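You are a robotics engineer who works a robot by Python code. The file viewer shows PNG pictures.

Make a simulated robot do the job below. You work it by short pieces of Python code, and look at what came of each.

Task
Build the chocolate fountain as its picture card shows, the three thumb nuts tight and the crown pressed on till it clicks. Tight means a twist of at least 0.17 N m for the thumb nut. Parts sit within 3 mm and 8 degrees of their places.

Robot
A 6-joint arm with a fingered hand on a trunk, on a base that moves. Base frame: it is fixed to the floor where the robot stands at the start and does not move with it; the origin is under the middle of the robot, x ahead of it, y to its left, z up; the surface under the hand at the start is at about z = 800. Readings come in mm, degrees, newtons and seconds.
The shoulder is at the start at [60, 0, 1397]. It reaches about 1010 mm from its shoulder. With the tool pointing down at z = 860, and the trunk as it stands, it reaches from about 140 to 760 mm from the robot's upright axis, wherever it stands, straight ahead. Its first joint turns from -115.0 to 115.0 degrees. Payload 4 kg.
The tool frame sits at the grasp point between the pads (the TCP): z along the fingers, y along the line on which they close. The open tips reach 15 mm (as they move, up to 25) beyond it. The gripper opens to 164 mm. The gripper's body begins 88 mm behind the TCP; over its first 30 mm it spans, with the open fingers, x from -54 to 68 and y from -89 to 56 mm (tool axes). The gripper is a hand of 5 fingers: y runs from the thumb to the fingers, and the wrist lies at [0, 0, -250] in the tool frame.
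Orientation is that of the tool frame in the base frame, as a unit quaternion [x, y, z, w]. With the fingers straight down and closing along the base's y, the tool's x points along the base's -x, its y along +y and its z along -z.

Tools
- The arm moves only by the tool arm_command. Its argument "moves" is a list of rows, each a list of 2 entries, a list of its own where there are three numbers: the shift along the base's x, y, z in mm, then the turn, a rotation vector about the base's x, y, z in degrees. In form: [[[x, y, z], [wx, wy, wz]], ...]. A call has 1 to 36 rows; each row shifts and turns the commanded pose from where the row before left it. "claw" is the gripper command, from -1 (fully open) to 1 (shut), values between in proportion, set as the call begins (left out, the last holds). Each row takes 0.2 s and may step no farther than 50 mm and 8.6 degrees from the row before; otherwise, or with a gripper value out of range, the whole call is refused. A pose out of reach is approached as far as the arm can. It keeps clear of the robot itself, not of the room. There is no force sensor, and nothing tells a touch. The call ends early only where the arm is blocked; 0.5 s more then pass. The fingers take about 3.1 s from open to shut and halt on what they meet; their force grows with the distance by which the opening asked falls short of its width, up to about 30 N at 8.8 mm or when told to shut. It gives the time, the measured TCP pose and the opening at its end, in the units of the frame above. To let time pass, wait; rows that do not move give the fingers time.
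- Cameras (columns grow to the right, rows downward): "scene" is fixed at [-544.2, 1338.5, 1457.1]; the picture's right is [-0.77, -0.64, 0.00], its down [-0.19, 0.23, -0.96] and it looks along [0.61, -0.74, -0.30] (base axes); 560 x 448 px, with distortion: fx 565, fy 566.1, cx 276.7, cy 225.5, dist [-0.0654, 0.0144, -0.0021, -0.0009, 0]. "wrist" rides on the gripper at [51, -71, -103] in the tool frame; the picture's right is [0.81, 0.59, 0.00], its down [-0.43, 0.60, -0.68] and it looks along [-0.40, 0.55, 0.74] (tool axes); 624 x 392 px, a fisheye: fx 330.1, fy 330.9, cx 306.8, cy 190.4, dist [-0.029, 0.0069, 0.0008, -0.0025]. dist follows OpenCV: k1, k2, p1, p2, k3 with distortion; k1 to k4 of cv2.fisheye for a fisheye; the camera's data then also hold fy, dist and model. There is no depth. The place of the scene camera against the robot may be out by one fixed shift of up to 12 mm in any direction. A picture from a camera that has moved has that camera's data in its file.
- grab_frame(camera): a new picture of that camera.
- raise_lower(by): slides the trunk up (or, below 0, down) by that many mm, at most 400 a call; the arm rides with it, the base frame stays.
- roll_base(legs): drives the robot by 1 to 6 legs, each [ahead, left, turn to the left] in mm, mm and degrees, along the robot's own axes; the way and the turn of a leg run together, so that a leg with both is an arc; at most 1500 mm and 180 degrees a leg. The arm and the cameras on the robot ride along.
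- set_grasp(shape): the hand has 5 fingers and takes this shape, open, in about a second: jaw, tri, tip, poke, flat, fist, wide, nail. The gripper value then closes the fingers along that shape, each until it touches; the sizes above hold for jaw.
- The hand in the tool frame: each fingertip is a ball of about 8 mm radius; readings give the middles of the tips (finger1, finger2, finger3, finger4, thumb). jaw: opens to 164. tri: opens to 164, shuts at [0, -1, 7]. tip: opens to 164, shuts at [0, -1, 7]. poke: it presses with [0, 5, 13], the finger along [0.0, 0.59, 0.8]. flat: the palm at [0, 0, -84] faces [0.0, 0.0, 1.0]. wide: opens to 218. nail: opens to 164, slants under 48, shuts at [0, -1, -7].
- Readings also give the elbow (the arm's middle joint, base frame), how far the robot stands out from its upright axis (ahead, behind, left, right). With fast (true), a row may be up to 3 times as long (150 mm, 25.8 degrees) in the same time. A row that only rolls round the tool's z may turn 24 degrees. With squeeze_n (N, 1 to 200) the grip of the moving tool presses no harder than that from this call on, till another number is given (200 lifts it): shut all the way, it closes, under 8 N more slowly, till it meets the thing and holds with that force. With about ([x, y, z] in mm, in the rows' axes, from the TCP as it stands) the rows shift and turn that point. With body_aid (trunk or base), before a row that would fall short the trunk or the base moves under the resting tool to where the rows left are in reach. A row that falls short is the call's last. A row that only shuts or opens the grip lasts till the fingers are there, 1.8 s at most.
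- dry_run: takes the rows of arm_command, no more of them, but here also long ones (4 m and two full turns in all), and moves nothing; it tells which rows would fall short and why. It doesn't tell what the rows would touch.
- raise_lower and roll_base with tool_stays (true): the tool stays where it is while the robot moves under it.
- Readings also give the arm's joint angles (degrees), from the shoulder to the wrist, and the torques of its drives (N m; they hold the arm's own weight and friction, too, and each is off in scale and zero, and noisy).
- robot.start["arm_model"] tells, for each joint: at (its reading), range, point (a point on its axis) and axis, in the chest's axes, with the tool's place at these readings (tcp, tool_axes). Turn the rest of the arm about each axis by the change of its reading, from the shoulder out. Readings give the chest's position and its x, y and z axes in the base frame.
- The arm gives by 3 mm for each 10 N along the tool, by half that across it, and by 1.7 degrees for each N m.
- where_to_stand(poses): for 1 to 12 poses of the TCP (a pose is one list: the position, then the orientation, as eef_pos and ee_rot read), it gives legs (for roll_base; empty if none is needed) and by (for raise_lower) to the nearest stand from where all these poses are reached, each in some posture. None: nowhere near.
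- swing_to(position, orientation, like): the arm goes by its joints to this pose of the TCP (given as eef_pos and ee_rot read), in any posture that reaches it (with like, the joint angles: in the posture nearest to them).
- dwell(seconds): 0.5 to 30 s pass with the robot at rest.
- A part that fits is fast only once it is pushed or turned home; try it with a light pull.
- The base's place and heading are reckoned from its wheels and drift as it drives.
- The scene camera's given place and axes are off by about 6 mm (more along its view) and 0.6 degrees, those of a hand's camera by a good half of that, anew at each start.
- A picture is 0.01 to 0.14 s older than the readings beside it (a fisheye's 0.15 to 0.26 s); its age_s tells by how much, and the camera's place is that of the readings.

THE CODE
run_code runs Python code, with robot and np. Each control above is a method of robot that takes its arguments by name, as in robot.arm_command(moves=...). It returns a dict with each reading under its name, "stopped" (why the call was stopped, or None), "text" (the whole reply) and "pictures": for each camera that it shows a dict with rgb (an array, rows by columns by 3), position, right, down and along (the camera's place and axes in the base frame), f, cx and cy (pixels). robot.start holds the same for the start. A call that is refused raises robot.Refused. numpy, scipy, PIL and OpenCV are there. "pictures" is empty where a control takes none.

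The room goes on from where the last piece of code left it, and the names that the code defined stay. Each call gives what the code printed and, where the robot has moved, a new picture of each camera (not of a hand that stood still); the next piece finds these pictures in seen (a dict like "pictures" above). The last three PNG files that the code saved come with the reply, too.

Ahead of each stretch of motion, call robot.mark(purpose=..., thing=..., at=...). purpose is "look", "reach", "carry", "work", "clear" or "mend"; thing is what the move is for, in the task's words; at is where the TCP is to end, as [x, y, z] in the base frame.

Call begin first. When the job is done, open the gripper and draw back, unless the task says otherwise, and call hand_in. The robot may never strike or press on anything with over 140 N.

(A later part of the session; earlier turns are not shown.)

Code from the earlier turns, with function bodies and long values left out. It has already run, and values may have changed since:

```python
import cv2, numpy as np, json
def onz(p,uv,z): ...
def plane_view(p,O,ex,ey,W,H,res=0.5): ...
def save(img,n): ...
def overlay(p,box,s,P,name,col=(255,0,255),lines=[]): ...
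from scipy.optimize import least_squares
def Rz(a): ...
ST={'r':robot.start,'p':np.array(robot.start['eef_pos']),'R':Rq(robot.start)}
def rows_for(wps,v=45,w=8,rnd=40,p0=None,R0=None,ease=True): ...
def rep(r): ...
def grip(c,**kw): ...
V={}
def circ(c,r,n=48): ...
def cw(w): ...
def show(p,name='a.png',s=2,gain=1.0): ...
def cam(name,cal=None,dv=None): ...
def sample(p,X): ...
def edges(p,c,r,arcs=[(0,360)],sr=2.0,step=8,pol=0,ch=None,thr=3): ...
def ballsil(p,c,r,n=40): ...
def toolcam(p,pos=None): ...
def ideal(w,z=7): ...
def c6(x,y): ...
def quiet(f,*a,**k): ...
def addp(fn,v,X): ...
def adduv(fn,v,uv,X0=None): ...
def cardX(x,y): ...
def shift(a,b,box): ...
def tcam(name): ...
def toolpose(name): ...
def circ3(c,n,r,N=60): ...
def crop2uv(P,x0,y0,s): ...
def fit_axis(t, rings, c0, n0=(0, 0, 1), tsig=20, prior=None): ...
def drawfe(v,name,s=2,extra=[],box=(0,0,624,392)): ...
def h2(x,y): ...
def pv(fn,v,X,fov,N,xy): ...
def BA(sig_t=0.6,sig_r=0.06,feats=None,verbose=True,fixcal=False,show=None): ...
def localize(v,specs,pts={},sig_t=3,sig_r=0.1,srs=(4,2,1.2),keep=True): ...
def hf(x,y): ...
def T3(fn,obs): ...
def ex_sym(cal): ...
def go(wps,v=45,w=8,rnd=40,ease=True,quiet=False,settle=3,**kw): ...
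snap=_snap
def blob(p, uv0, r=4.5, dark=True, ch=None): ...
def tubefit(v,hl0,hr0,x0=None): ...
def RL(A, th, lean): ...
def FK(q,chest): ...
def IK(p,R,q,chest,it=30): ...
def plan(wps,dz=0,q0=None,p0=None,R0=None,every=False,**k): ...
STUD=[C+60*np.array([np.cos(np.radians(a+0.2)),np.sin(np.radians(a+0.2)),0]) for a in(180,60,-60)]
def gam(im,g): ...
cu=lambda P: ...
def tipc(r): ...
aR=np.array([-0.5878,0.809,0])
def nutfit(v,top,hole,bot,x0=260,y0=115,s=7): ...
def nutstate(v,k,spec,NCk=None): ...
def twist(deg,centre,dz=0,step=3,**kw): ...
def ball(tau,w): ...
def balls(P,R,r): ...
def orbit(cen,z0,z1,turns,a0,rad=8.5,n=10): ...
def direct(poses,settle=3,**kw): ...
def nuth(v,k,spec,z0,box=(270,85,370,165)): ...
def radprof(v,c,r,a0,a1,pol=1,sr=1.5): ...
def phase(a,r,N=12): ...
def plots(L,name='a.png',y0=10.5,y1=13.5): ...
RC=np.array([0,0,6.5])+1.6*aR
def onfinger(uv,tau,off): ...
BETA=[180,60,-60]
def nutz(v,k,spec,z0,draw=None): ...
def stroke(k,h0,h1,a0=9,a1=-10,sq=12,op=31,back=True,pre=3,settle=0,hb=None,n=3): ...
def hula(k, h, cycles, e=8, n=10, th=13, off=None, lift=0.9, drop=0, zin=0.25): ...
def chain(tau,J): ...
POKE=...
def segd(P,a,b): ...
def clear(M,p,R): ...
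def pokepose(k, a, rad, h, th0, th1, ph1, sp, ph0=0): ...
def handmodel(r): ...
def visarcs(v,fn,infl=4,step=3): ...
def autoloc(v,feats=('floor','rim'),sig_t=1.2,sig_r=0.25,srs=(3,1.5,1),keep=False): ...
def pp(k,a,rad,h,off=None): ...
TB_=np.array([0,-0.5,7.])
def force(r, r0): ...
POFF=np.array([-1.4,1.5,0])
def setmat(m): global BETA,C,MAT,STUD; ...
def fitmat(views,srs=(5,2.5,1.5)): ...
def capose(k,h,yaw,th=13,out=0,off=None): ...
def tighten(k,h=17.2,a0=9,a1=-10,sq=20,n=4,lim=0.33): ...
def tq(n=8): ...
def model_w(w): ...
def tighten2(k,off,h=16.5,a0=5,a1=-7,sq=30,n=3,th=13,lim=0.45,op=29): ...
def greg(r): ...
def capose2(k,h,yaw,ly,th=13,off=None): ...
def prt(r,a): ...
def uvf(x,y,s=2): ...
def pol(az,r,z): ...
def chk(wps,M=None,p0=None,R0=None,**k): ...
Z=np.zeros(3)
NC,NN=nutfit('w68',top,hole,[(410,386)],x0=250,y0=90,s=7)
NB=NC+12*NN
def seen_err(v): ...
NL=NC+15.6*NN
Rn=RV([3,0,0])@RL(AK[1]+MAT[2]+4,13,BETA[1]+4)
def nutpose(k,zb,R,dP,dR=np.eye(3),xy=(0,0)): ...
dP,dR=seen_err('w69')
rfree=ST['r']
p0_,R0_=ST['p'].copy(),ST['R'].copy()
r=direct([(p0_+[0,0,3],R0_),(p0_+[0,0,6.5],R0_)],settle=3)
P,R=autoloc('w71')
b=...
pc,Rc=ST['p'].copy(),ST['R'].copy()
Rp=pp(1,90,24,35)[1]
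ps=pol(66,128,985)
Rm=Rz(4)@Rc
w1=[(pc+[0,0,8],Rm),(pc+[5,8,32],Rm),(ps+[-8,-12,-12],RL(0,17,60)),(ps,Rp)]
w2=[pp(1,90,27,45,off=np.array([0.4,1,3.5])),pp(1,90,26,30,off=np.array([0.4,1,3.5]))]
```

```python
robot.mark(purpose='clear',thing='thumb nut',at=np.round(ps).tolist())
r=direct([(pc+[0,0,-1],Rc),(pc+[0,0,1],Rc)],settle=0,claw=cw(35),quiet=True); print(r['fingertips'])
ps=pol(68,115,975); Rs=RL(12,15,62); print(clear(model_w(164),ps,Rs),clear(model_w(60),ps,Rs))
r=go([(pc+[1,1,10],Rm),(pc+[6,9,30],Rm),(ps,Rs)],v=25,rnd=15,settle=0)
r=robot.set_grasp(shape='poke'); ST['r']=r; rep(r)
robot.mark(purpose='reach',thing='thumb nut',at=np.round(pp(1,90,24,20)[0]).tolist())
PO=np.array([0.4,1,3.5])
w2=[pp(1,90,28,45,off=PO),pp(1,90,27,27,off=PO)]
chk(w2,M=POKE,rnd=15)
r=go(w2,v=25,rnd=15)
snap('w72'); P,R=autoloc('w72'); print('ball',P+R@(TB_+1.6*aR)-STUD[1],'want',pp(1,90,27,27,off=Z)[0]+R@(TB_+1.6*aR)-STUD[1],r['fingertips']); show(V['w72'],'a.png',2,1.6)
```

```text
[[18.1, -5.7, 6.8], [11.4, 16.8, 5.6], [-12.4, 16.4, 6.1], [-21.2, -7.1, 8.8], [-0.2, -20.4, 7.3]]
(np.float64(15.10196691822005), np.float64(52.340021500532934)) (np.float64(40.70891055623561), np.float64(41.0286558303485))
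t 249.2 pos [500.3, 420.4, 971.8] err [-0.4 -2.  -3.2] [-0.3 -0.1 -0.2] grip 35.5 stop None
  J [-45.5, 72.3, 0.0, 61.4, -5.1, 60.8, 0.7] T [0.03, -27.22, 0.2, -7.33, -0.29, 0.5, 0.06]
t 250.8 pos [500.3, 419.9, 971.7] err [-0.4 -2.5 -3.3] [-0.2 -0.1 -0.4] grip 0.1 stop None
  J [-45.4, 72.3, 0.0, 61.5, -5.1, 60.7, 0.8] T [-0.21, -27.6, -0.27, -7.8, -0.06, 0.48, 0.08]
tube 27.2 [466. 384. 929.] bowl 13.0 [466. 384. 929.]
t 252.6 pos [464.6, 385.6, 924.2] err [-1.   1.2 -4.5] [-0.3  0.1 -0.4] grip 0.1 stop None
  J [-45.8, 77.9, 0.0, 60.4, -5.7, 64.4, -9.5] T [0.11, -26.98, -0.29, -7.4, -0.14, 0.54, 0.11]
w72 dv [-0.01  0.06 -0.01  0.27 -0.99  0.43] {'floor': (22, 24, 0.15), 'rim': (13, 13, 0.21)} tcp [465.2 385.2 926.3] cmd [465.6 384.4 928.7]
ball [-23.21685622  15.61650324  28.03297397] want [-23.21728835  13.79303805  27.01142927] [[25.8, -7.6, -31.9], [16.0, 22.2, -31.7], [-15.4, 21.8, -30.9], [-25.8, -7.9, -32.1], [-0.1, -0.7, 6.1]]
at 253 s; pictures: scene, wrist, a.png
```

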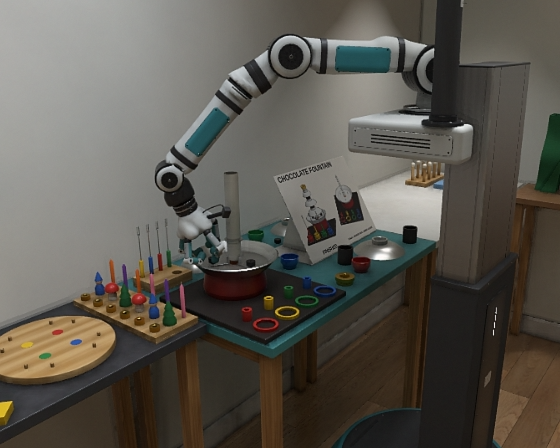

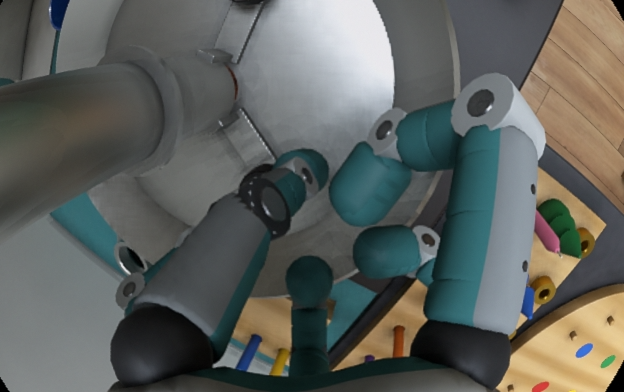

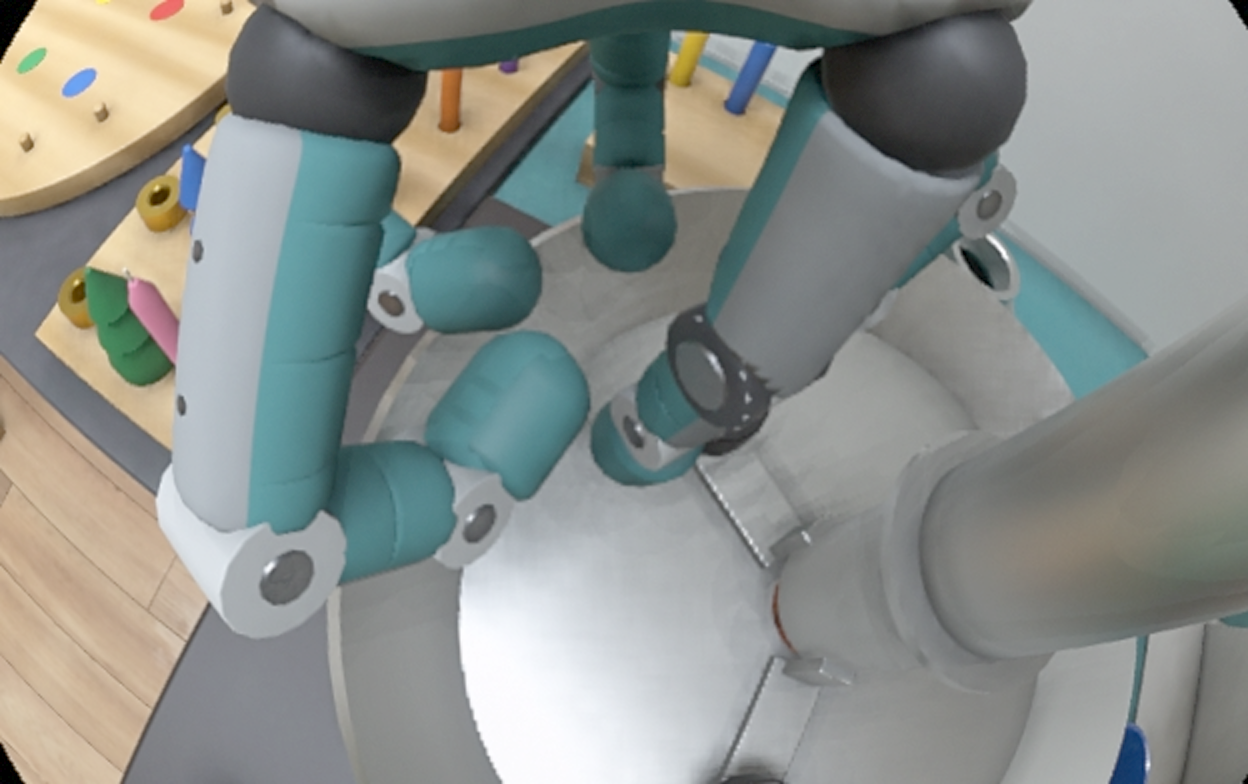

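```python
PO=np.array([0.4,0.3,2.6]); rfree=ST['r']
robot.mark(purpose='work',thing='thumb nut',at=np.round(pp(1,-90,16,19)[0]).tolist())
def orbit(k,a0,a1,h0,h1,rad=15.8,off=None,st=24):
    n=int(np.ceil((a0-a1)/st-1e-6)); return [pp(k,a0+(a1-a0)*i/n,rad,h0+(h1-h0)*i/n,off=off) for i in range(1,n+1)]
r=direct([pp(1,90,24,20.5,off=PO),pp(1,84,17.5,19.5,off=PO)]+orbit(1,84,-450,19.5,19,off=PO)); print(force(r,rfree))
snap('w73'); P,R=autoloc('w73'); print('ball',P+R@(TB_+1.6*aR)-STUD[1]); show(V['w73'],'a.png',2,1.6)
b=gam(overlay(cam('w73'),(250,90,370,220),7,[],'b.png',lines=[circ(STUD[1]+[0,0,22],11.8)]),1.9); save(b,'b.png')
```

```text
t 258.2 pos [503.5, 362.4, 918.4] err [ 1.1  0.6 -1.4] [-0.  -0.2 -0.3] grip 0.1 stop None
  J [-42.1, 80.6, 0.0, 55.6, -7.3, 65.8, -12.5] T [-1.27, -25.49, -0.32, -6.47, 0.16, 1.06, 0.03]
[2.6 0.5 0. ]
w73 dv [ 0.02  0.04  0.    0.07 -0.19  1.91] {'floor': (14, 14, 0.15), 'rim': (17, 17, 0.1)} tcp [504.5 362.5 919.9] cmd [502.4 361.8 919.8]
ball [16.14508685 -7.13991757 21.69154257]
at 258 s; pictures: scene, wrist, a.png, b.png
```

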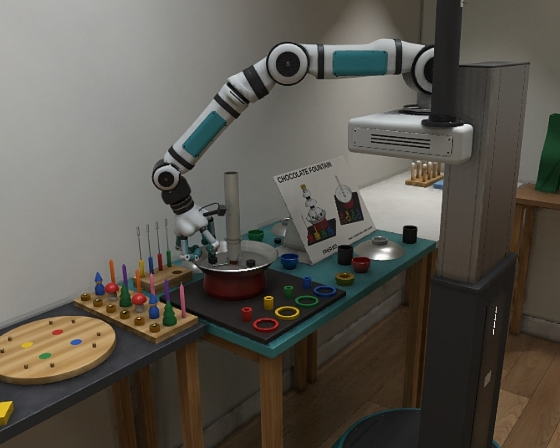

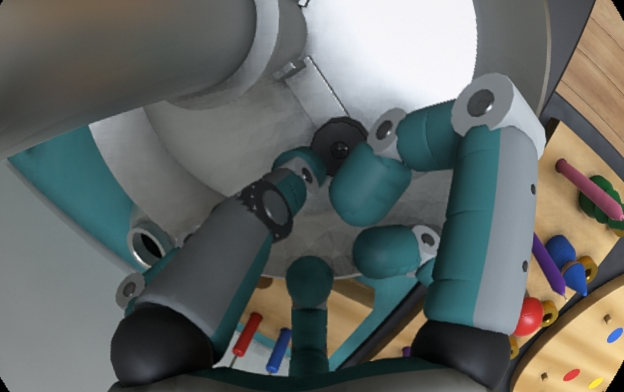

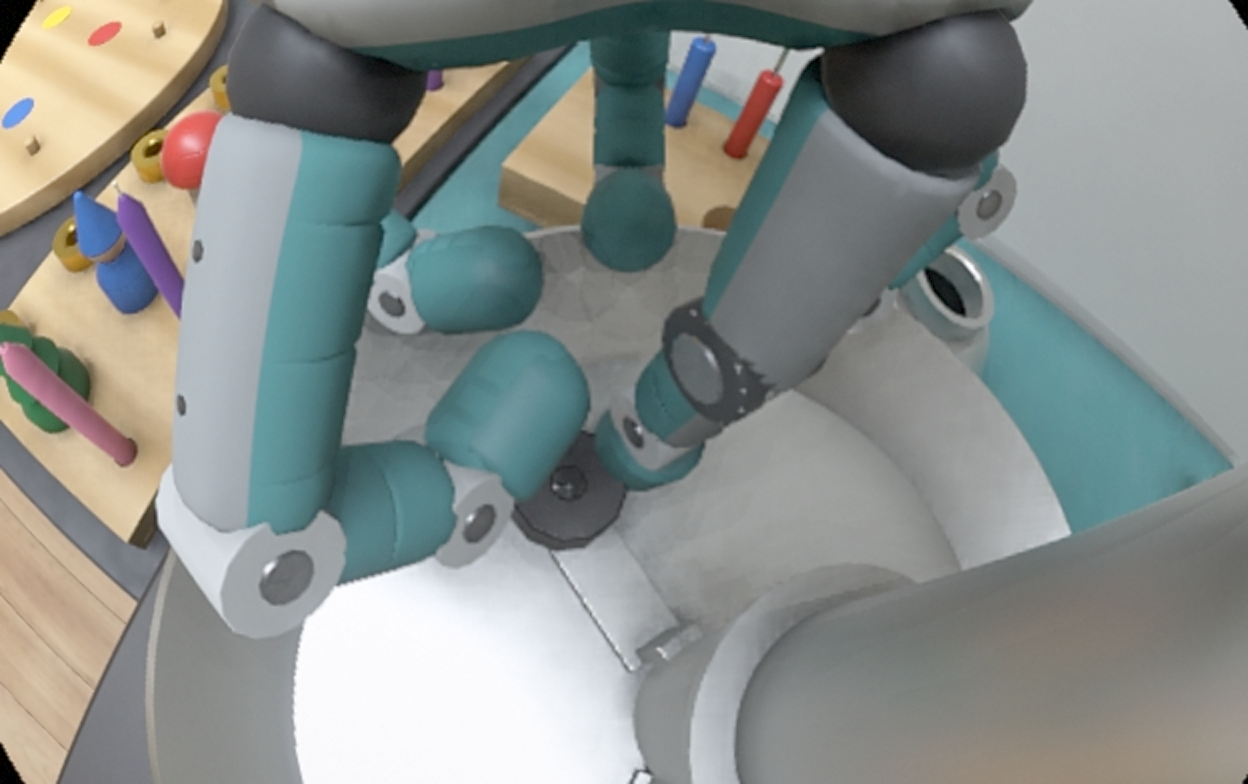

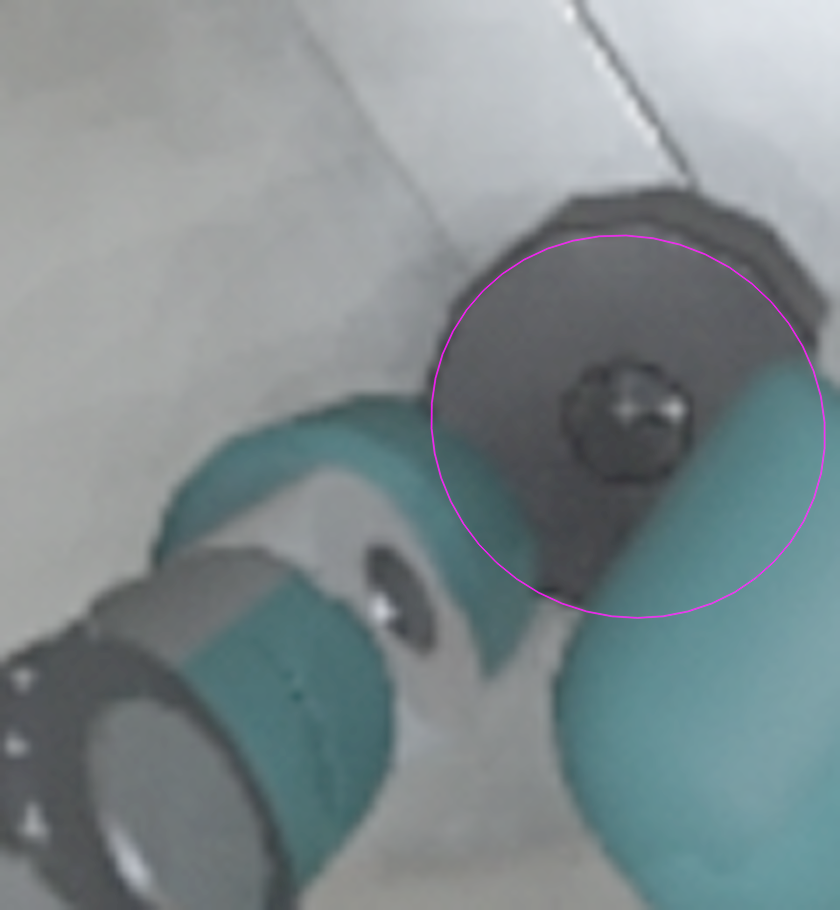

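```python
def run_down(k,a,h,off,rfree,nmax=16,st=48,lim=7.5,rad=15.8):
    for i in range(nmax):
        r=direct(orbit(k,a,a-st,h,h,rad=rad,off=off),settle=0,quiet=True); a-=st
        F=force(r,rfree); b=np.radians(BETA[k]+a); er=np.array([np.cos(b),np.sin(b),0]); et=np.array([er[1],-er[0],0])
        e=np.array(r['eef_pos'])-ST['p']+off; T=np.array(r['fingertips'][4])
        print(a%360,'Fr %.1f Ft %.1f Fz %.1f'%(F@er,F@et,F[2]),'e',np.round([e@er,e@et,e[2]],1),'tip',T)
        if -(F@et)>lim or np.hypot(F[0],F[1])>lim+4 or r['stopped']: print('resists'); break
    return a
r=direct(orbit(1,-450,-594,19,17.5,off=PO),settle=0,quiet=True); print(force(r,rfree))
aa=run_down(1,-594,17.5,PO,rfree,nmax=12)
snap('w74')
```

```text
[-2.4 -7.3  6.5]
78 Fr 8.1 Ft -3.5 Fz 3.8 e [ 4.  -1.3  1.3] tip [0.6 0.4 5.5]
30 Fr 1.9 Ft 1.2 Fz 1.3 e [ 1.7  1.1 -0.1] tip [0.2 4.2 4.9]
342 Fr 3.4 Ft -2.2 Fz 0.9 e [ 2.9 -0.3  1.4] tip [-0.2  1.1  5.1]
294 Fr 3.0 Ft -2.1 Fz 0.4 e [ 2.2 -0.8  1.2] tip [ 0.4 -1.1  8.2]
246 Fr -0.7 Ft -5.5 Fz 5.9 e [ 0.7 -6.1  3.3] tip [ 0.  -4.4  8.2]
198 Fr 4.4 Ft -6.6 Fz 10.3 e [-0.2 -6.6  3.1] tip [ 0.5 -1.9  8.5]
150 Fr 2.7 Ft -6.1 Fz 7.3 e [-1.1 -2.2  2.6] tip [ 1.  -3.3  7.6]
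102 Fr 6.0 Ft -6.4 Fz 6.0 e [ 3.6 -2.2  1.4] tip [-0.1 -0.6  6.2]
54 Fr 2.2 Ft 1.6 Fz 0.4 e [1.7 1.  0.8] tip [-0.2  4.5  3.5]
6 Fr 4.3 Ft -2.0 Fz 2.5 e [ 2.3 -0.3  0.4] tip [-0.3  1.6  5.3]
318 Fr 4.8 Ft -2.2 Fz 0.9 e [ 3.8 -0.8 -0.2] tip [ 0.  -0.1  7.4]
270 Fr 1.3 Ft -3.0 Fz 3.1 e [ 0.9 -2.4  1.6] tip [ 0.3 -5.1  8.8]
at 271 s; pictures: scene, wrist
```

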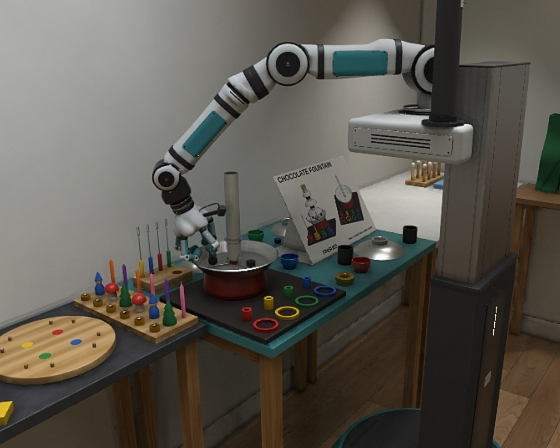

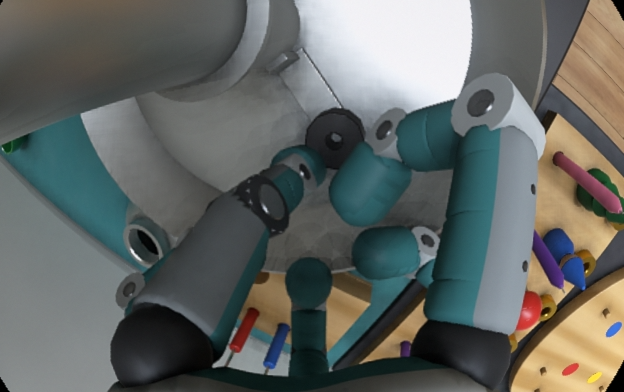

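```python
P,R=autoloc('w74'); print('ball',P+R@(np.array(r['fingertips'][4])+1.6*aR)-STUD[1])
def footcheck(v,k,z=4.2,name=None):
    p=cam(v); b=np.radians(BETA[k]); e=np.array([np.cos(b),np.sin(b),0]); n=np.array([-e[1],e[0],0])
    O=STUD[k]+[0,0,z]-45*e-25*n; im=plane_view(p,O,n,e,50,70,0.1).copy(); im=gam(im,1.5)
    for o_ in(-7.5,0,7.5): cv2.line(im,(int((25+o_)*10),0),(int((25+o_)*10),60),(255,0,255),1)
    cv2.drawMarker(im,(250,450),(255,0,255),cv2.MARKER_CROSS,9,1)
    d=p['position']-STUD[k]; print(v,'cam n,e,z',np.round([d@n,d@e,d[2]],1)); return im
save(np.hstack([footcheck('w73',1),footcheck('w74',1)]),'a.png')
```

```text
w74 dv [ 0.08 -0.07  0.02  2.31  1.69  2.26] {'floor': (7, 7, 0.1), 'rim': (6, 6, 0.12)} tcp [507.1 366.1 919.3] cmd [502.4 361.8 918.3]
ball [15.82763642 -7.50146576 20.69725164]
w73 cam n,e,z [ 36.6 -22.9 151.9]
w74 cam n,e,z [ 35.8 -19.3 151.3]
at 271 s; pictures: a.png
```

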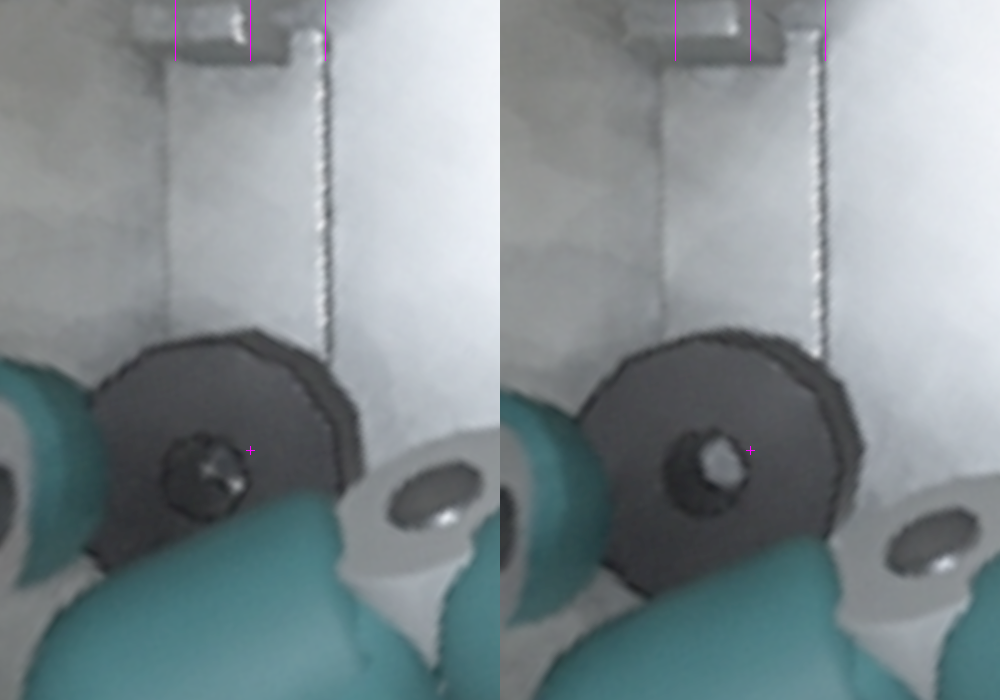

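```python
snap('s74','scene')
print('fountain',shift('s66','s74',(195,268,270,298)),'mat',shift('s66','s74',(235,295,340,335)))
def pp(k,a,rad,h,off=None,th0=23,th1=6):
    p,R=pokepose(k,a,rad,h,th0,th1,0,0); return p+(POFF if off is None else off)-1.6*R@aR,R
for th0,th1 in[(23,6),(22,5),(21,5),(20,5)]:
    print(th0,th1,[np.round(clear(POKE,pp(1,a,18,17.5,Z,th0,th1)[0]+1.6*pp(1,a,18,17.5,Z,th0,th1)[1]@aR,pp(1,a,18,17.5,Z,th0,th1)[1]),1).tolist() for a in range(0,360,45)])
```

```text
fountain [-0.11  0.12  0.97] mat [0.01 0.01 0.99]
23 6 [[26.7, 7.4], [27.6, 3.5], [20.8, -0.8], [10.8, -1.6], [5.3, -2.1], [10.6, -1.6], [10.5, -0.9], [16.5, 3.5]]
22 5 [[26.7, 7.4], [27.3, 3.7], [20.0, -0.0], [9.3, 0.1], [3.6, 0.3], [9.2, 0.1], [8.9, -0.1], [16.0, 3.7]]
21 5 [[25.3, 7.9], [26.3, 4.4], [19.1, 0.8], [8.5, 1.1], [2.7, 1.5], [8.1, 1.2], [7.2, 0.7], [14.4, 4.4]]
20 5 [[24.0, 8.5], [25.3, 5.0], [18.3, 1.6], [7.6, 2.0], [1.8, 2.7], [6.8, 2.1], [5.7, 1.6], [12.9, 5.0]]
at 271 s; pictures: none, as the robot has not moved
```

```python
def pp(k,a,rad,h,off=None,th0=21,th1=5):
    p,R=pokepose(k,a,rad,h,th0,th1,0,0); return p+(POFF if off is None else off)-1.6*R@aR,R
PO=np.array([0.0,0.0,2.0])
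aa=run_down(1,aa,17.5,PO,rfree,nmax=10,lim=8)
snap('w75')
```

```text
222 Fr 1.7 Ft -1.8 Fz 3.5 e [-0.2 -2.6  1.1] tip [-0.5 -2.8  7.7]
174 Fr 2.2 Ft -3.8 Fz 1.7 e [ 1.  -1.7  1.1] tip [-0.1 -1.9  8.1]
126 Fr 4.2 Ft -5.5 Fz 5.6 e [ 2.6 -3.4 -1.8] tip [-0.1 -1.9  8.1]
78 Fr 4.4 Ft -0.5 Fz 1.6 e [ 0.6  0.2 -0.4] tip [0.2 8.  2. ]
30 Fr 4.7 Ft -0.2 Fz 2.5 e [1.2 1.4 0.7] tip [0.1 3.1 4. ]
342 Fr 4.3 Ft -1.8 Fz 1.4 e [ 3.9 -1.2  0.5] tip [0.4 0.  6.6]
294 Fr 3.0 Ft -1.2 Fz 0.3 e [3.6 0.5 1.5] tip [ 0.3 -3.4  8.3]
246 Fr 1.3 Ft -5.9 Fz 4.1 e [ 0.3 -5.   1.5] tip [0.  0.4 5.7]
198 Fr 2.4 Ft -2.7 Fz 4.9 e [-0.1 -1.4  1.1] tip [ 1.  -4.2  9.4]
150 Fr 2.2 Ft -4.5 Fz 4.3 e [ 1.8 -2.5 -0. ] tip [ 0.2 -3.5  8.4]
at 281 s; pictures: scene, wrist
```

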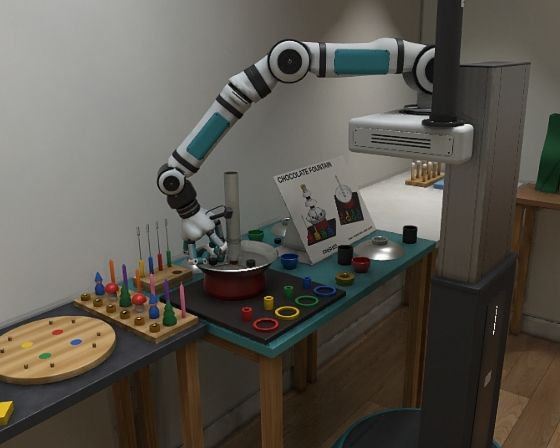

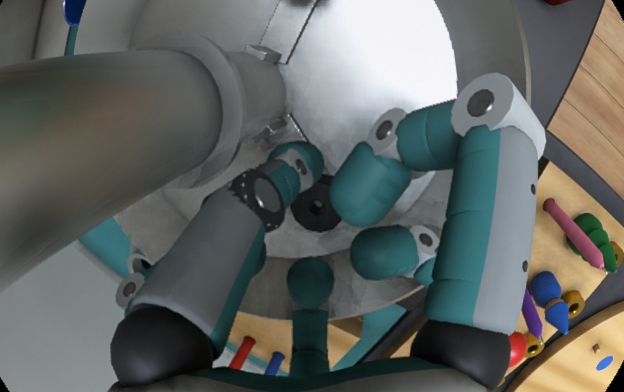

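```python
P,R=autoloc('w75'); p=cam('w75'); print(p['position']-STUD[1])
b=gam(overlay(p,(275,160,365,250),9,[],'b.png',lines=[circ(STUD[1]+[0,0,19.8],11.8),circ(STUD[1]+[0,0,19.8],3.2)]),2.0); save(b,'b.png')
save(footcheck('w75',1),'a.png')
d=p['position']-STUD[1]; az=np.degrees(np.arctan2(d[1],d[0]))
uv=edges(p,STUD[1]+[0,0,20],11.8,arcs=[(az+130,az+260)],sr=2.5,step=3,pol=1,thr=2)
for z in (19.8,21,22,23.4):
    Q=onz(p,uv,STUD[1][2]+z)[:,:2]; f=lambda x: np.linalg.norm(Q-x,axis=1)-11.8; s_=least_squares(f,STUD[1][:2],loss='cauchy',f_scale=0.2); print(z,np.round(s_.x-STUD[1][:2],2),round(s_.cost,3))
```

```text
w75 dv [0.04 0.04 0.02 0.08 0.5  0.68] {'floor': (13, 13, 0.2), 'rim': (7, 7, 0.19)} tcp [476.9 359.3 916.9] cmd [474.7 362.1 917.6]
[-68.06085392   0.33137947 149.99149727]
w75 cam n,e,z [ 58.6 -34.6 150. ]
19.8 [ 0.49 -0.22] 0.409
21 [-0.28 -0.25] 0.369
22 [-0.91 -0.28] 0.348
23.4 [-1.81 -0.32] 0.337
at 281 s; pictures: b.png, a.png
```

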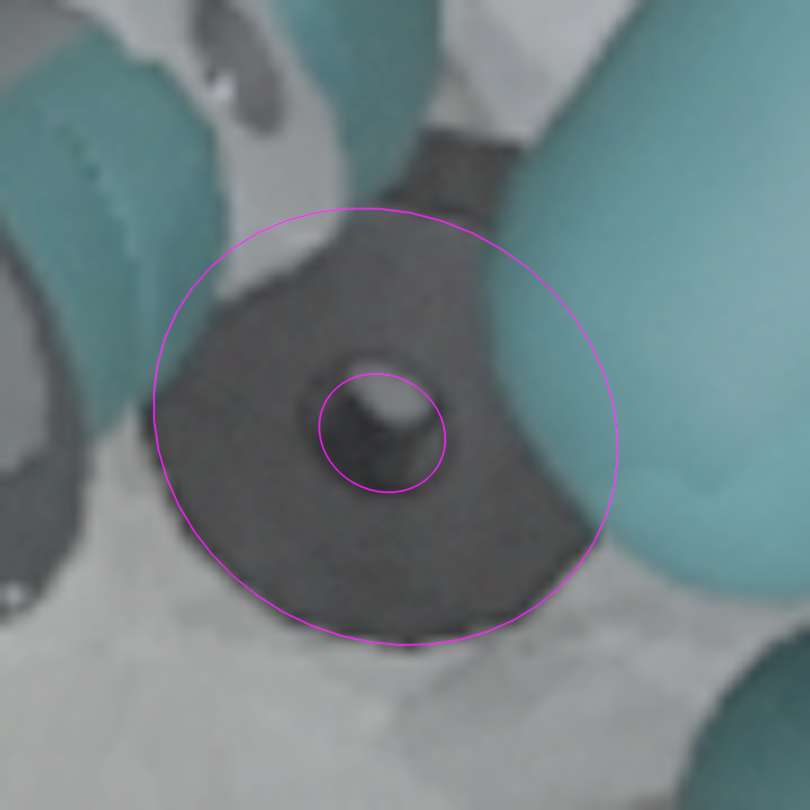

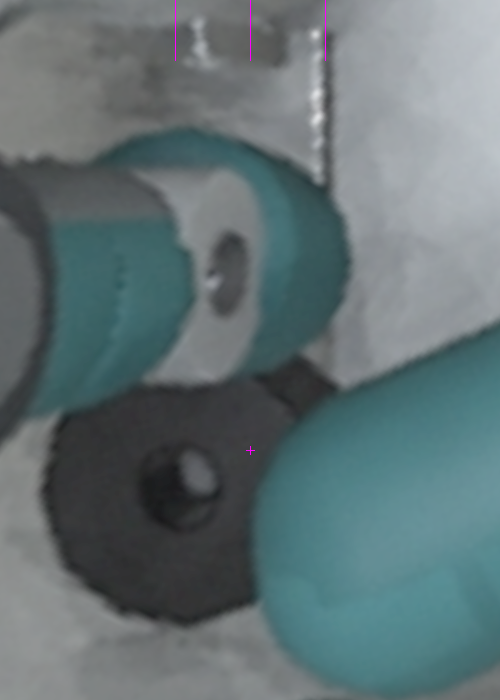

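```python
def nutphase(v,k,z=20.2,loc=True):
    if loc: quiet(autoloc,v)
    p=cam(v); c=STUD[k]+[0,0,z]; d=p['position']-c; az=np.degrees(np.arctan2(d[1],d[0])); pts=[]
    for a in np.arange(az-178,az+180,2.5):
        near=abs(a-az)<90; cc=c-[0,0,12*near]; e=np.array([np.cos(np.radians(a)),np.sin(np.radians(a)),0])
        if abs(abs(a-az)-90)<12: continue
        o_=sample(p,np.array([cc+14*e,cc+10*e]))[0]
        if o_[0,1]-o_[0,0]>10 or o_[1,1]-o_[1,0]>8 or o_[0].mean()<o_[1].mean()+25: continue
        uv=edges(p,cc,11.8,arcs=[(a,a+1)],sr=1.8,step=3,pol=1,thr=2)
        if len(uv): pts.append(np.r_[onz(p,uv,cc[2])[0,:2]-c[:2],near])
    Q=np.array(pts)
    if len(Q)<15: return None
    a=np.degrees(np.arctan2(Q[:,1],Q[:,0])); rr=np.hypot(Q[:,0],Q[:,1]); best=[]
    for ph in np.arange(0,30,0.5):
        m=np.cos(np.pi/12)/np.cos(np.radians((a-ph)%30-15))*12
        A=np.c_[np.ones(len(a)),np.cos(np.radians(a)),np.sin(np.radians(a)),Q[:,2]]; x=np.linalg.lstsq(A,rr-m,rcond=None)[0]; e=np.abs(rr-m-A@x); best.append((round(float(np.mean(np.minimum(e,0.4))),3),float(ph)))
    return min(best),max(best)[0],len(Q)
for v in('w73','w74','w75'): print(v,nutphase(v,1,loc=False))
def run_down2(k,a,h,off,rfree,nmax=8,st=48,lim=8,rad=15.8,tag='n'):
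    for i in range(nmax):
        r=direct(orbit(k,a,a-st,h,h,rad=rad,off=off),settle=0,quiet=True); a-=st
        F=force(r,rfree); b=np.radians(BETA[k]+a); er=np.array([np.cos(b),np.sin(b),0]); et=np.array([er[1],-er[0],0])
        e=np.array(r['eef_pos'])-ST['p']+off; T=np.array(r['fingertips'][4]); v='%s%d_%d'%(tag,k,-a); snap(v)
        print(a%360,'Fr %.1f Ft %.1f Fz %.1f'%(F@er,F@et,F[2]),'e',np.round([e@er,e@et,e[2]],1),'tip',T,nutphase(v,k))
        if -(F@et)>lim or np.hypot(F[0],F[1])>lim+4 or r['stopped']: print('resists'); break
    return a
aa=run_down2(1,aa,17.5,PO,rfree,nmax=5)
```

```text
w73 ((0.158, 22.5), 0.245, 62)
w74 ((0.09, 3.5), 0.198, 79)
w75 ((0.074, 2.0), 0.226, 64)
102 Fr 3.2 Ft -9.6 Fz 5.1 e [ 1.8 -3.  -0.8] tip [ 0.2 -3.5  8.4] ((0.15, 1.0), 0.2, 56)
resists
at 281 s; pictures: scene, wrist
```

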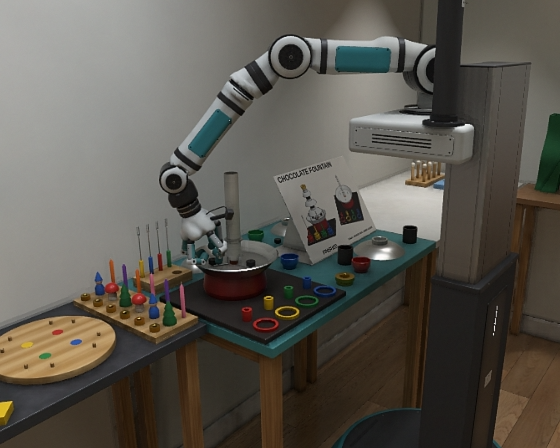

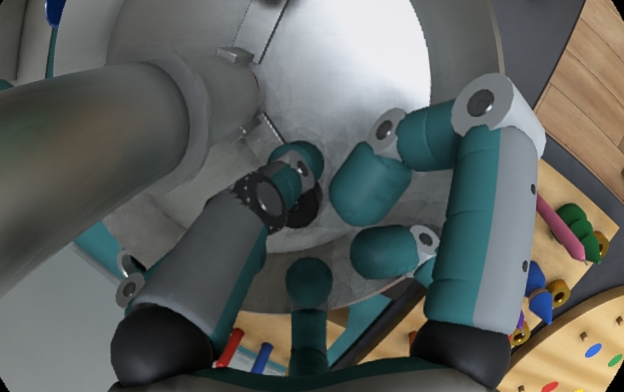

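```python
robot.mark(purpose='clear',thing='thumb nut',at=np.round(ps).tolist())
r=go([pp(1,112,27,22,off=PO),pp(1,105,29,42,off=PO),(ps,Rs)],v=25,rnd=10,settle=0)
r=robot.set_grasp(shape='jaw'); ST['r']=r; rep(r)
o1=np.array([0.4,0.6,3.0])
robot.mark(purpose='reach',thing='thumb nut',at=np.round(capose(1,16,6)[0]).tolist())
w1=[(pol(63,98,962),RL(-3,14,63)),capose(1,45,5,out=5,off=o1),capose(1,27,6,off=o1)]
chk(w1,M=model_w(33),rnd=15); chk(w1[:1],M=model_w(120),rnd=15)
cur=(ST['p'].copy(),ST['R'].copy())
rows,poses=rows_for(w1,v=9,w=3,rnd=15); print(len(rows))
r=direct([cur]*3+poses,claw=cw(33)); print(r['fingertips'])
snap('w76'); P,R=autoloc('w76'); print('ring',P+R@RC-STUD[1],nutphase('w76',1,19.8,loc=False))
NB1_={f:dict(arcs=visarcs('w76',f)) for f in('floor','rim')}; zt,_=nutz('w76',1,NB1_,19.9)
```

```text
t 283.1 pos [501.5, 422.4, 971.0] err [ 0.8  0.  -4. ] [ 0.   0.2 -0.4] grip 0.1 stop None
  J [-45.3, 72.8, 0.0, 60.6, -4.6, 61.1, 0.3] T [-0.69, -28.1, -0.28, -7.89, -0.07, 0.52, 0.0]
t 284.0 pos [501.2, 422.6, 971.0] err [ 0.5  0.2 -4. ] [ 0.   0.2 -0.2] grip 155.2 stop None
  J [-45.4, 72.8, 0.0, 60.6, -4.6, 61.0, 0.2] T [0.08, -28.27, -0.36, -7.72, -0.06, 0.5, 0.08]
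tube 2.2 [488. 370. 928.] bowl 8.5 [488. 370. 928.]
tube 20.5 [502. 403. 962.] bowl 28.4 [502. 403. 962.]
13
t 290.3 pos [488.7, 370.0, 926.4] err [ 1.1  0.5 -1.5] [-0.3  0.2 -0.2] grip 33.3 stop None
  J [-42.8, 71.1, 0.0, 72.8, -6.6, 48.5, 18.8] T [-0.09, -26.76, -0.37, -6.37, -0.1, 0.51, 0.03]
[[22.3, -7.2, 7.4], [14.3, 20.2, 6.6], [-13.6, 20.5, 6.3], [-22.7, -7.1, 7.0], [-0.2, -24.6, 6.7]]
w76 dv [ 0.33  0.09 -0.05 -0.57 -1.34  1.19] {'floor': (24, 24, 0.11), 'rim': (29, 30, 0.3)} tcp [489.9 370.2 926.3] cmd [487.6 369.5 927.9]
ring [ 2.71720081  1.29421946 28.39620776] ((0.08, 0.0), 0.211, 84)
w76 dv [ 0.38  0.12 -0.07 -0.48 -1.44  1.32] {'floor': (25, 25, 0.12), 'rim': (29, 30, 0.3)} tcp [490.  370.2 926.4] cmd [487.6 369.5 927.9]
nut top 20.25 n 40 phase ((0.086, 0.0), 0.244) ring [ 2.7  1.3 28.5]
at 290 s; pictures: scene, wrist, a.png
```

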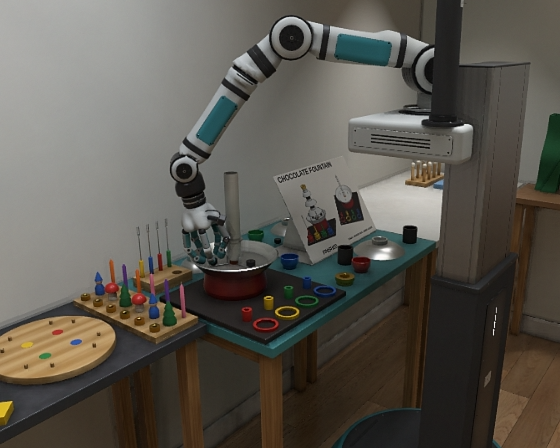

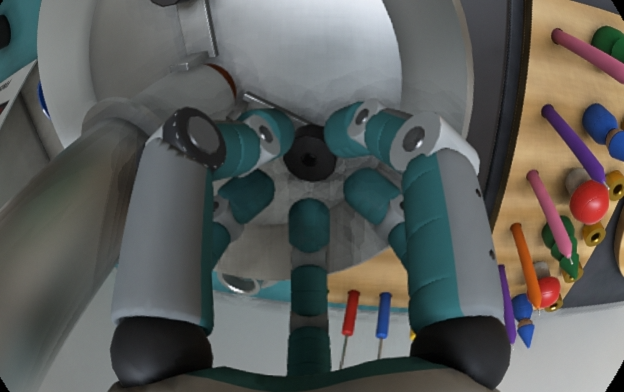

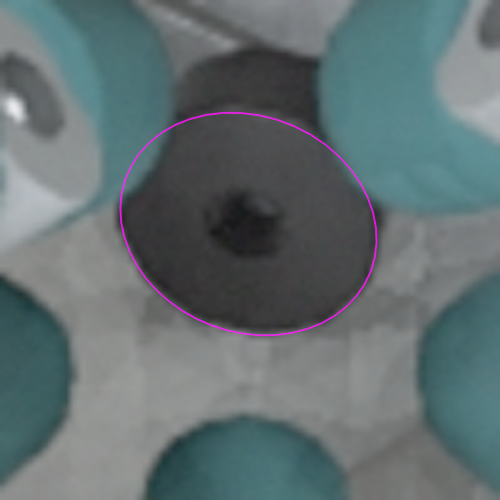

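```python
o1=np.array([-2.3,-0.7,1.6])
r=direct([capose(1,22,6,off=o1),capose(1,17.3,6,off=o1)],settle=2)
snap('w77'); P,R=autoloc('w77'); ring=P+R@RC-STUD[1]; print('ring',ring)
def tight3(k,o,h=15,a0=6,ays=(1,-3.5,-8),sq=22,lim=0.42):
    r=direct([capose(k,h,a0,off=o)],settle=3,claw=1,squeeze_n=sq,quiet=True); prt(r,a0); print(np.round(np.hypot(*np.array(r['fingertips'])[:,:2].T),1),r['grip_width'])
    for yaw in ays:
        r=direct([capose(k,h,yaw,off=o)],settle=0,quiet=True); prt(r,yaw)
        if r['joint torques'][6]>lim: break
    return r
if np.hypot(*ring[:2])<2.2 and ring[2]<19:
    robot.mark(purpose='work',thing='thumb nut',at=np.round(capose(1,15,-8)[0]).tolist())
    o1=o1-np.r_[0.6*ring[:2],max(0,ring[2]-17.3)]; r=tight3(1,o1)
```

```text
t 291.6 pos [487.1, 365.9, 916.3] err [ 2.2 -2.3 -0.5] [-0.2  0.1 -0.3] grip 33.2 stop None
  J [-42.8, 72.1, 0.0, 72.8, -6.7, 47.5, 18.9] T [-0.18, -25.21, -0.86, -6.69, -0.08, -0.04, -0.05]
w77 dv [ 0.47  0.06  0.01  0.71 -1.09  1.51] {'floor': (27, 27, 0.2), 'rim': (30, 30, 0.2)} tcp [486.8 367.8 916.4] cmd [484.9 368.2 916.8]
ring [-0.38054317 -1.13886668 18.49559664]
6 [1.31, -27.34, 0.03, -6.61, -0.37, 0.29, -0.02] err [ 1.5 -0.6 -2. ] tip az [-1.  2.  2. -2.  0.] [6.5 4.7 5.8 6.  6.4]
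[17.1 17.3 16.9 16.6 19.3] 22.5
1 [-1.03, -25.95, -0.22, -7.36, 0.01, 0.14, -0.06] err [ 1.5 -0.9 -2.1] tip az [-5.  2. -2. -5.  0.] [5.6 4.4 5.1 6.5 6.4]
-3.5 [-1.52, -26.53, -0.42, -8.07, 0.55, 0.29, 0.09] err [ 1.6 -1.1 -2. ] tip az [-5. -1. -5. -5.  2.] [5.6 5.2 4.9 6.5 6.5]
-8 [-2.37, -27.24, -0.58, -7.21, 0.95, 0.2, 0.15] err [ 1.5 -1.3 -2. ] tip az [-5. -1. -1. -2.  2.] [5.6 5.2 5.5 6.1 6.5]
at 295 s; pictures: scene, wrist
```

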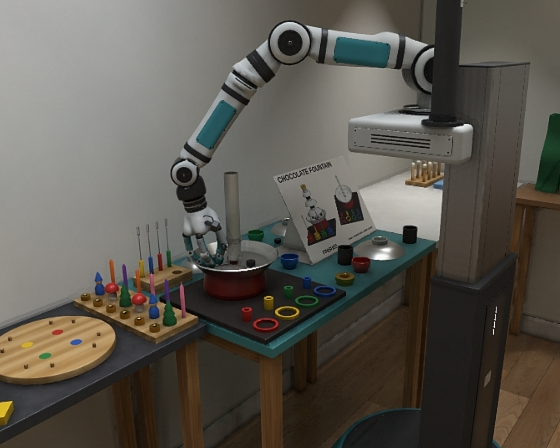

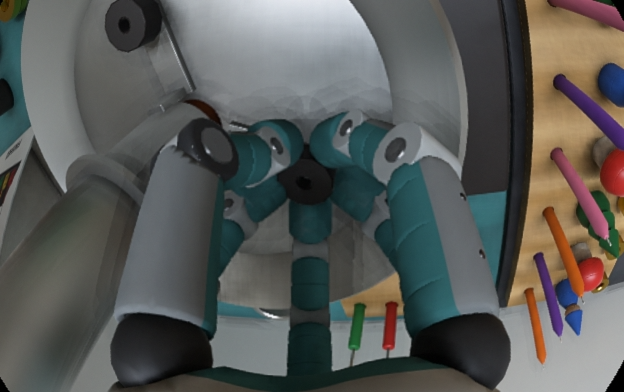

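```python
def regrip(k,o,h=15,a1=-8,a0=6,op=31):
    r=direct([capose(k,h,a1,off=o),capose(k,h+1,a1,off=o),capose(k,h+1.5,(a0+a1)/2,off=o),capose(k,h+1,a0,off=o)],settle=0,claw=cw(op),quiet=True)
    print('open',np.round(np.hypot(*np.array(r['fingertips'])[:,:2].T),1),r['joint torques'],np.round(np.array(r['eef_pos'])-ST['p'],1)); return r
o1=o1+np.array([0.5,-0.6,0])
for i in range(2):
    r=regrip(1,o1); snap('w78%d'%i); print(nutphase('w78%d'%i,1,20.0))
    r=tight3(1,o1)
    if r['joint torques'][6]>0.33: break
```

```text
open [22.2 18.6 21.  22.3 22.3] [-0.96, -25.17, -0.24, -7.09, 0.33, -0.29, -0.14] [ 1.8  0.7 -1.7]
((0.08, 23.0), 0.203, 35)
6 [-0.2, -25.65, -0.83, -4.56, 0.16, 0.69, 0.05] err [ 1.   0.7 -2.8] tip az [ 0. -1. -7.  3. -2.] [5.7 5.2 6.2 5.7 6. ]
[18.5 15.4 16.8 17.5 18.8] 22.3
1 [-1.44, -24.98, -0.67, -4.72, 0.29, 0.87, 0.21] err [ 0.7  0.6 -2.9] tip az [-1. -1. -7. -0. -2.] [6.1 5.5 6.2 5.4 6. ]
-3.5 [-0.88, -25.22, -0.45, -4.77, 0.35, 0.96, 0.08] err [ 0.6  0.8 -2.9] tip az [ -5.  -4. -11.  -5.  -2.] [5.9 4.2 6.2 6.3 6. ]
-8 [0.29, -24.67, -0.17, -3.72, 0.13, 1.39, 0.15] err [ 0.7  0.3 -2.9] tip az [ 3. -4. -3. -4. -2.] [5.9 4.2 5.4 5.7 6. ]
open [21.3 19.6 19.4 21.4 23.2] [-1.39, -26.0, -0.63, -6.06, 0.31, -0.07, -0.07] [ 0.3  0.5 -1.1]
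((0.101, 14.5), 0.191, 34)
6 [-0.18, -25.86, -0.54, -7.14, 0.02, -0.19, 0.08] err [-0.   0.6 -4. ] tip az [-6.  0. -2.  1. -2.] [5.5 3.6 6.1 6.3 6.2]
[17.8 17.2 17.  16.8 17.4] 21.3
1 [-1.04, -26.43, -0.2, -6.68, 0.31, -0.17, 0.14] err [-0.2  0.1 -3.9] tip az [-8. -3. -8.  1. -2.] [6.3 4.4 5.6 6.6 6.2]
-3.5 [-1.2, -26.63, -0.18, -7.3, 0.38, 0.0, 0.19] err [-0.3 -0.  -3.9] tip az [-5. -3. -8.  1. -2.] [5.8 4.4 5.6 6.6 6.2]
-8 [-1.07, -25.87, -0.49, -7.22, 0.51, -0.01, 0.13] err [-0.3  0.  -3.9] tip az [-2. -3. -8.  1. -2.] [5.8 4.4 5.6 6.6 6.2]
at 306 s; pictures: scene, wrist
```

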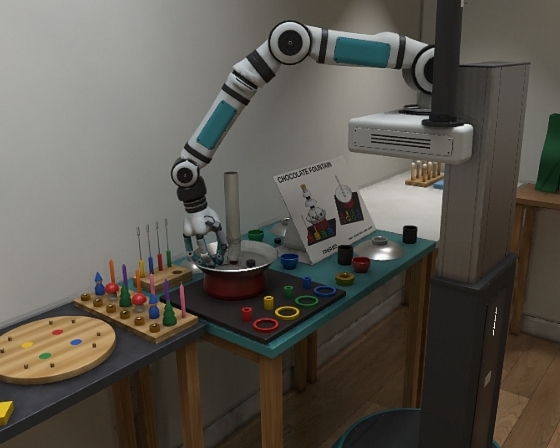

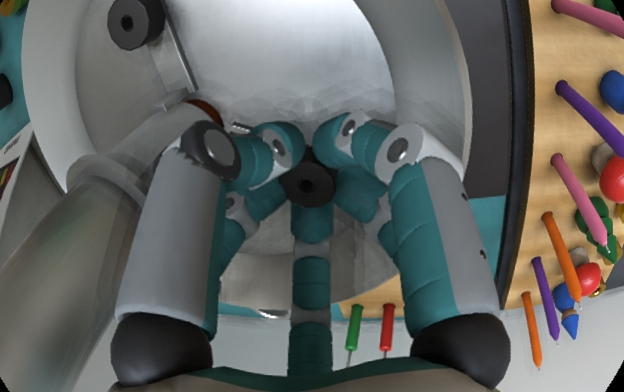

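```python
snap('w79'); P,R=autoloc('w79'); print('ring',P+R@RC-STUD[1],nutphase('w79',1,20,loc=False)); print('balls',np.round(P+(np.array(r['fingertips'])+1.6*aR)@R.T-STUD[1],1))
M22=model_w(20); M30=model_w(30)
def cl2(M,k,h,yaw,ly,th):
    p,R=capose2(k,h,yaw,ly,th,off=Z); return clear(M,p+1.6*R@aR,R)
for yaw in(16,13,10,7,-7,-10,-13,-16):
    best=max((min(cl2(M22,1,15.5,yaw,ly,th)[0],cl2(M22,1,15.5,yaw,ly,th)[1]+0.5),th,ly) for th in(12,13,14,15,16,17) for ly in range(-60,61,5))
    print(yaw,np.round(best,1),np.round(cl2(M22,1,15.5,yaw,best[2],best[1]),1),np.round(cl2(M30,1,16.5,yaw,best[2],best[1]),1),'plain',np.round(cl2(M22,1,15.5,yaw,yaw,13),1))
```

```text
w79 dv [ 0.52 -0.01  0.02  2.82 -1.5   2.01] {'floor': (31, 31, 0.19), 'rim': (28, 28, 0.21)} tcp [488.9 366.9 912.2] cmd [486.  368.5 913.3]
ring [ 1.37943306 -2.09354506 14.25861713] None
balls [[ -8.7  12.1  14. ]
 [ 11.1  11.8  12.7]
 [ 17.7  -5.7  13.5]
 [  0.7 -18.4  17. ]
 [-15.   -7.   17.7]]
16 [ 0.2 17.  55. ] [0.2 2.1] [-0.9  1.4] plain [-4.2  2.5]
13 [ 2.4 17.  55. ] [2.7 1.9] [1.8 1.5] plain [-2.2  2.5]
10 [ 3.2 15.  45. ] [3.3 2.7] [2.6 1.5] plain [-0.1  2.5]
7 [ 3.6 13.  40. ] [3.9 3.1] [3.6 2.2] plain [2.  2.5]
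-7 [  3.6  13.  -40. ] [3.7 3.1] [3.2 2.2] plain [1.7 2.5]
-10 [  3.  15. -50.] [3.2 2.5] [2.5 2. ] plain [-0.4  2.5]
-13 [  2.4  17.  -55. ] [2.4 1.9] [1.5 1.5] plain [-2.5  2.5]
-16 [ -0.2  17.  -55. ] [-0.2  2.1] [-1.3  1.5] plain [-4.5  2.5]
at 306 s; pictures: none, as the robot has not moved
```

```python
o1=o1+np.array([-1.2,1.6,0.8])
def cycle(k,o,tag,h=15,a0=9,a1=-8.5,sq=25,op=32,ap=None):
    ap=a1 if ap is None else ap
    r=direct([capose(k,h,ap,off=o),capose(k,h+0.5,ap,off=o),capose(k,h+1.5,ap+(a0-ap)/3,off=o),capose(k,h+1.5,ap+2*(a0-ap)/3,off=o),capose(k,h+1,a0,off=o)],settle=0,claw=cw(op),quiet=True)
    snap(tag); ph=nutphase(tag,k,20.0); P,R=toolpose(tag)
    print('open',np.round(np.hypot(*np.array(r['fingertips'])[:,:2].T),1),'ring',np.round(P+R@RC-STUD[k],1),'phase',ph)
    r=direct([capose(k,h,a0,off=o)]*3+[capose(k,h,a0+(a1-a0)*i/3,off=o) for i in(1,2,3)],settle=0,claw=1,squeeze_n=sq,quiet=True); prt(r,a1); return r
for i in range(3):
    r=cycle(1,o1,'w80%d'%i)
    if r['joint torques'][6]>0.33: break
```

```text
open [23.  20.1 22.  21.5 22.9] ring [-3.5  1.1 16.5] phase ((0.116, 11.0), 0.222, 46)
-8.5 [1.88, -28.98, -0.35, -7.21, -0.62, 0.09, 0.09] err [-1.1  0.7 -2. ] tip az [-12. -25. -10.  -9.   0.] [5.1 3.  4.8 6.3 5.5]
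open [17.7 19.9 20.3 23.3 22.4] ring [-2.5  2.  16.8] phase ((0.092, 7.5), 0.139, 23)
-8.5 [0.74, -28.39, -0.44, -8.38, -0.34, -0.13, 0.16] err [-1.3  0.1 -3.5] tip az [-15. -18. -11.  -5.  -3.] [5.1 4.1 3.5 6.  4.7]
open [19.1 19.8 19.1 23.2 21. ] ring [-3.9  2.6 16.7] phase None
-8.5 [1.15, -27.48, -0.43, -8.24, -0.44, -0.08, 0.05] err [ 0.5  0.8 -4.6] tip az [-17. -19. -11.  -7.  -0.] [4.9 5.4 3.5 5.9 6. ]
at 316 s; pictures: scene, wrist
```

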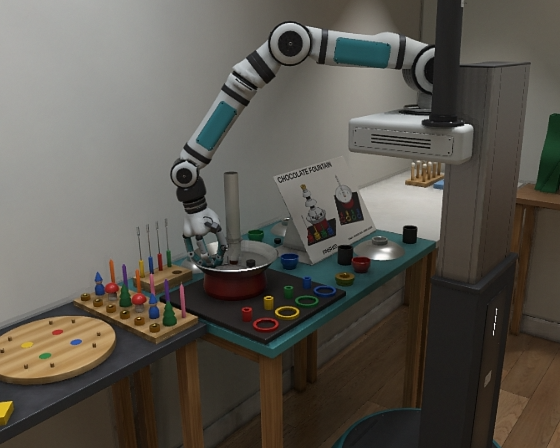

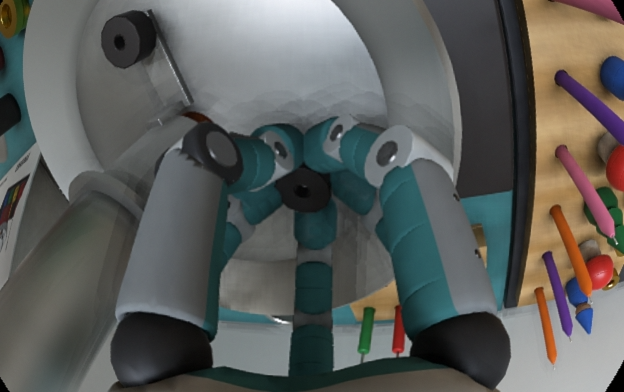

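```python
o1=np.array([-1.8,0.0,2.5])
def reopen(k,o,tag,ap=-8.5,a0=5,op=36,h=18.5):
    r=direct([capose(k,16,ap,off=o),capose(k,h,ap,off=o),capose(k,h+0.5,(ap+a0)/2,off=o),capose(k,h,a0,off=o)],settle=2,claw=cw(op),quiet=True)
    snap(tag); ph=nutphase(tag,k,20.0); P,R=toolpose(tag); ring=P+R@RC-STUD[k]; T=np.array(r['fingertips'])
    print('open',np.round(np.hypot(*T[:,:2].T),1),np.round((np.degrees(np.arctan2(T[:,1],T[:,0]))-[-18,54,126,198,270]+180)%360-180),'ring',np.round(ring,1),'phase',ph,r['joint torques']); return ring
ring=reopen(1,o1,'w81')
NB1_={f:dict(arcs=visarcs('w81',f)) for f in('floor','rim')}; zt,_=nutz('w81',1,NB1_,19.9)
```

```text
open [25.9 23.9 26.6 26.6 25.9] [-3.  0. -2. -0.  1.] ring [-1.4  0.4 20.3] phase ((0.093, 7.5), 0.202, 95) [0.48, -26.54, -1.28, -7.58, -0.19, -0.58, 0.01]
w81 dv [ 0.58  0.17 -0.02  0.14 -0.95 -0.11] {'floor': (27, 28, 0.18), 'rim': (29, 29, 0.11)} tcp [485.8 369.2 918.3] cmd [485.4 368.9 918.9]
nut top 20.1 n 40 phase ((0.109, 7.5), 0.229) ring [-1.4  0.3 20.4]
at 318 s; pictures: scene, wrist, a.png
```

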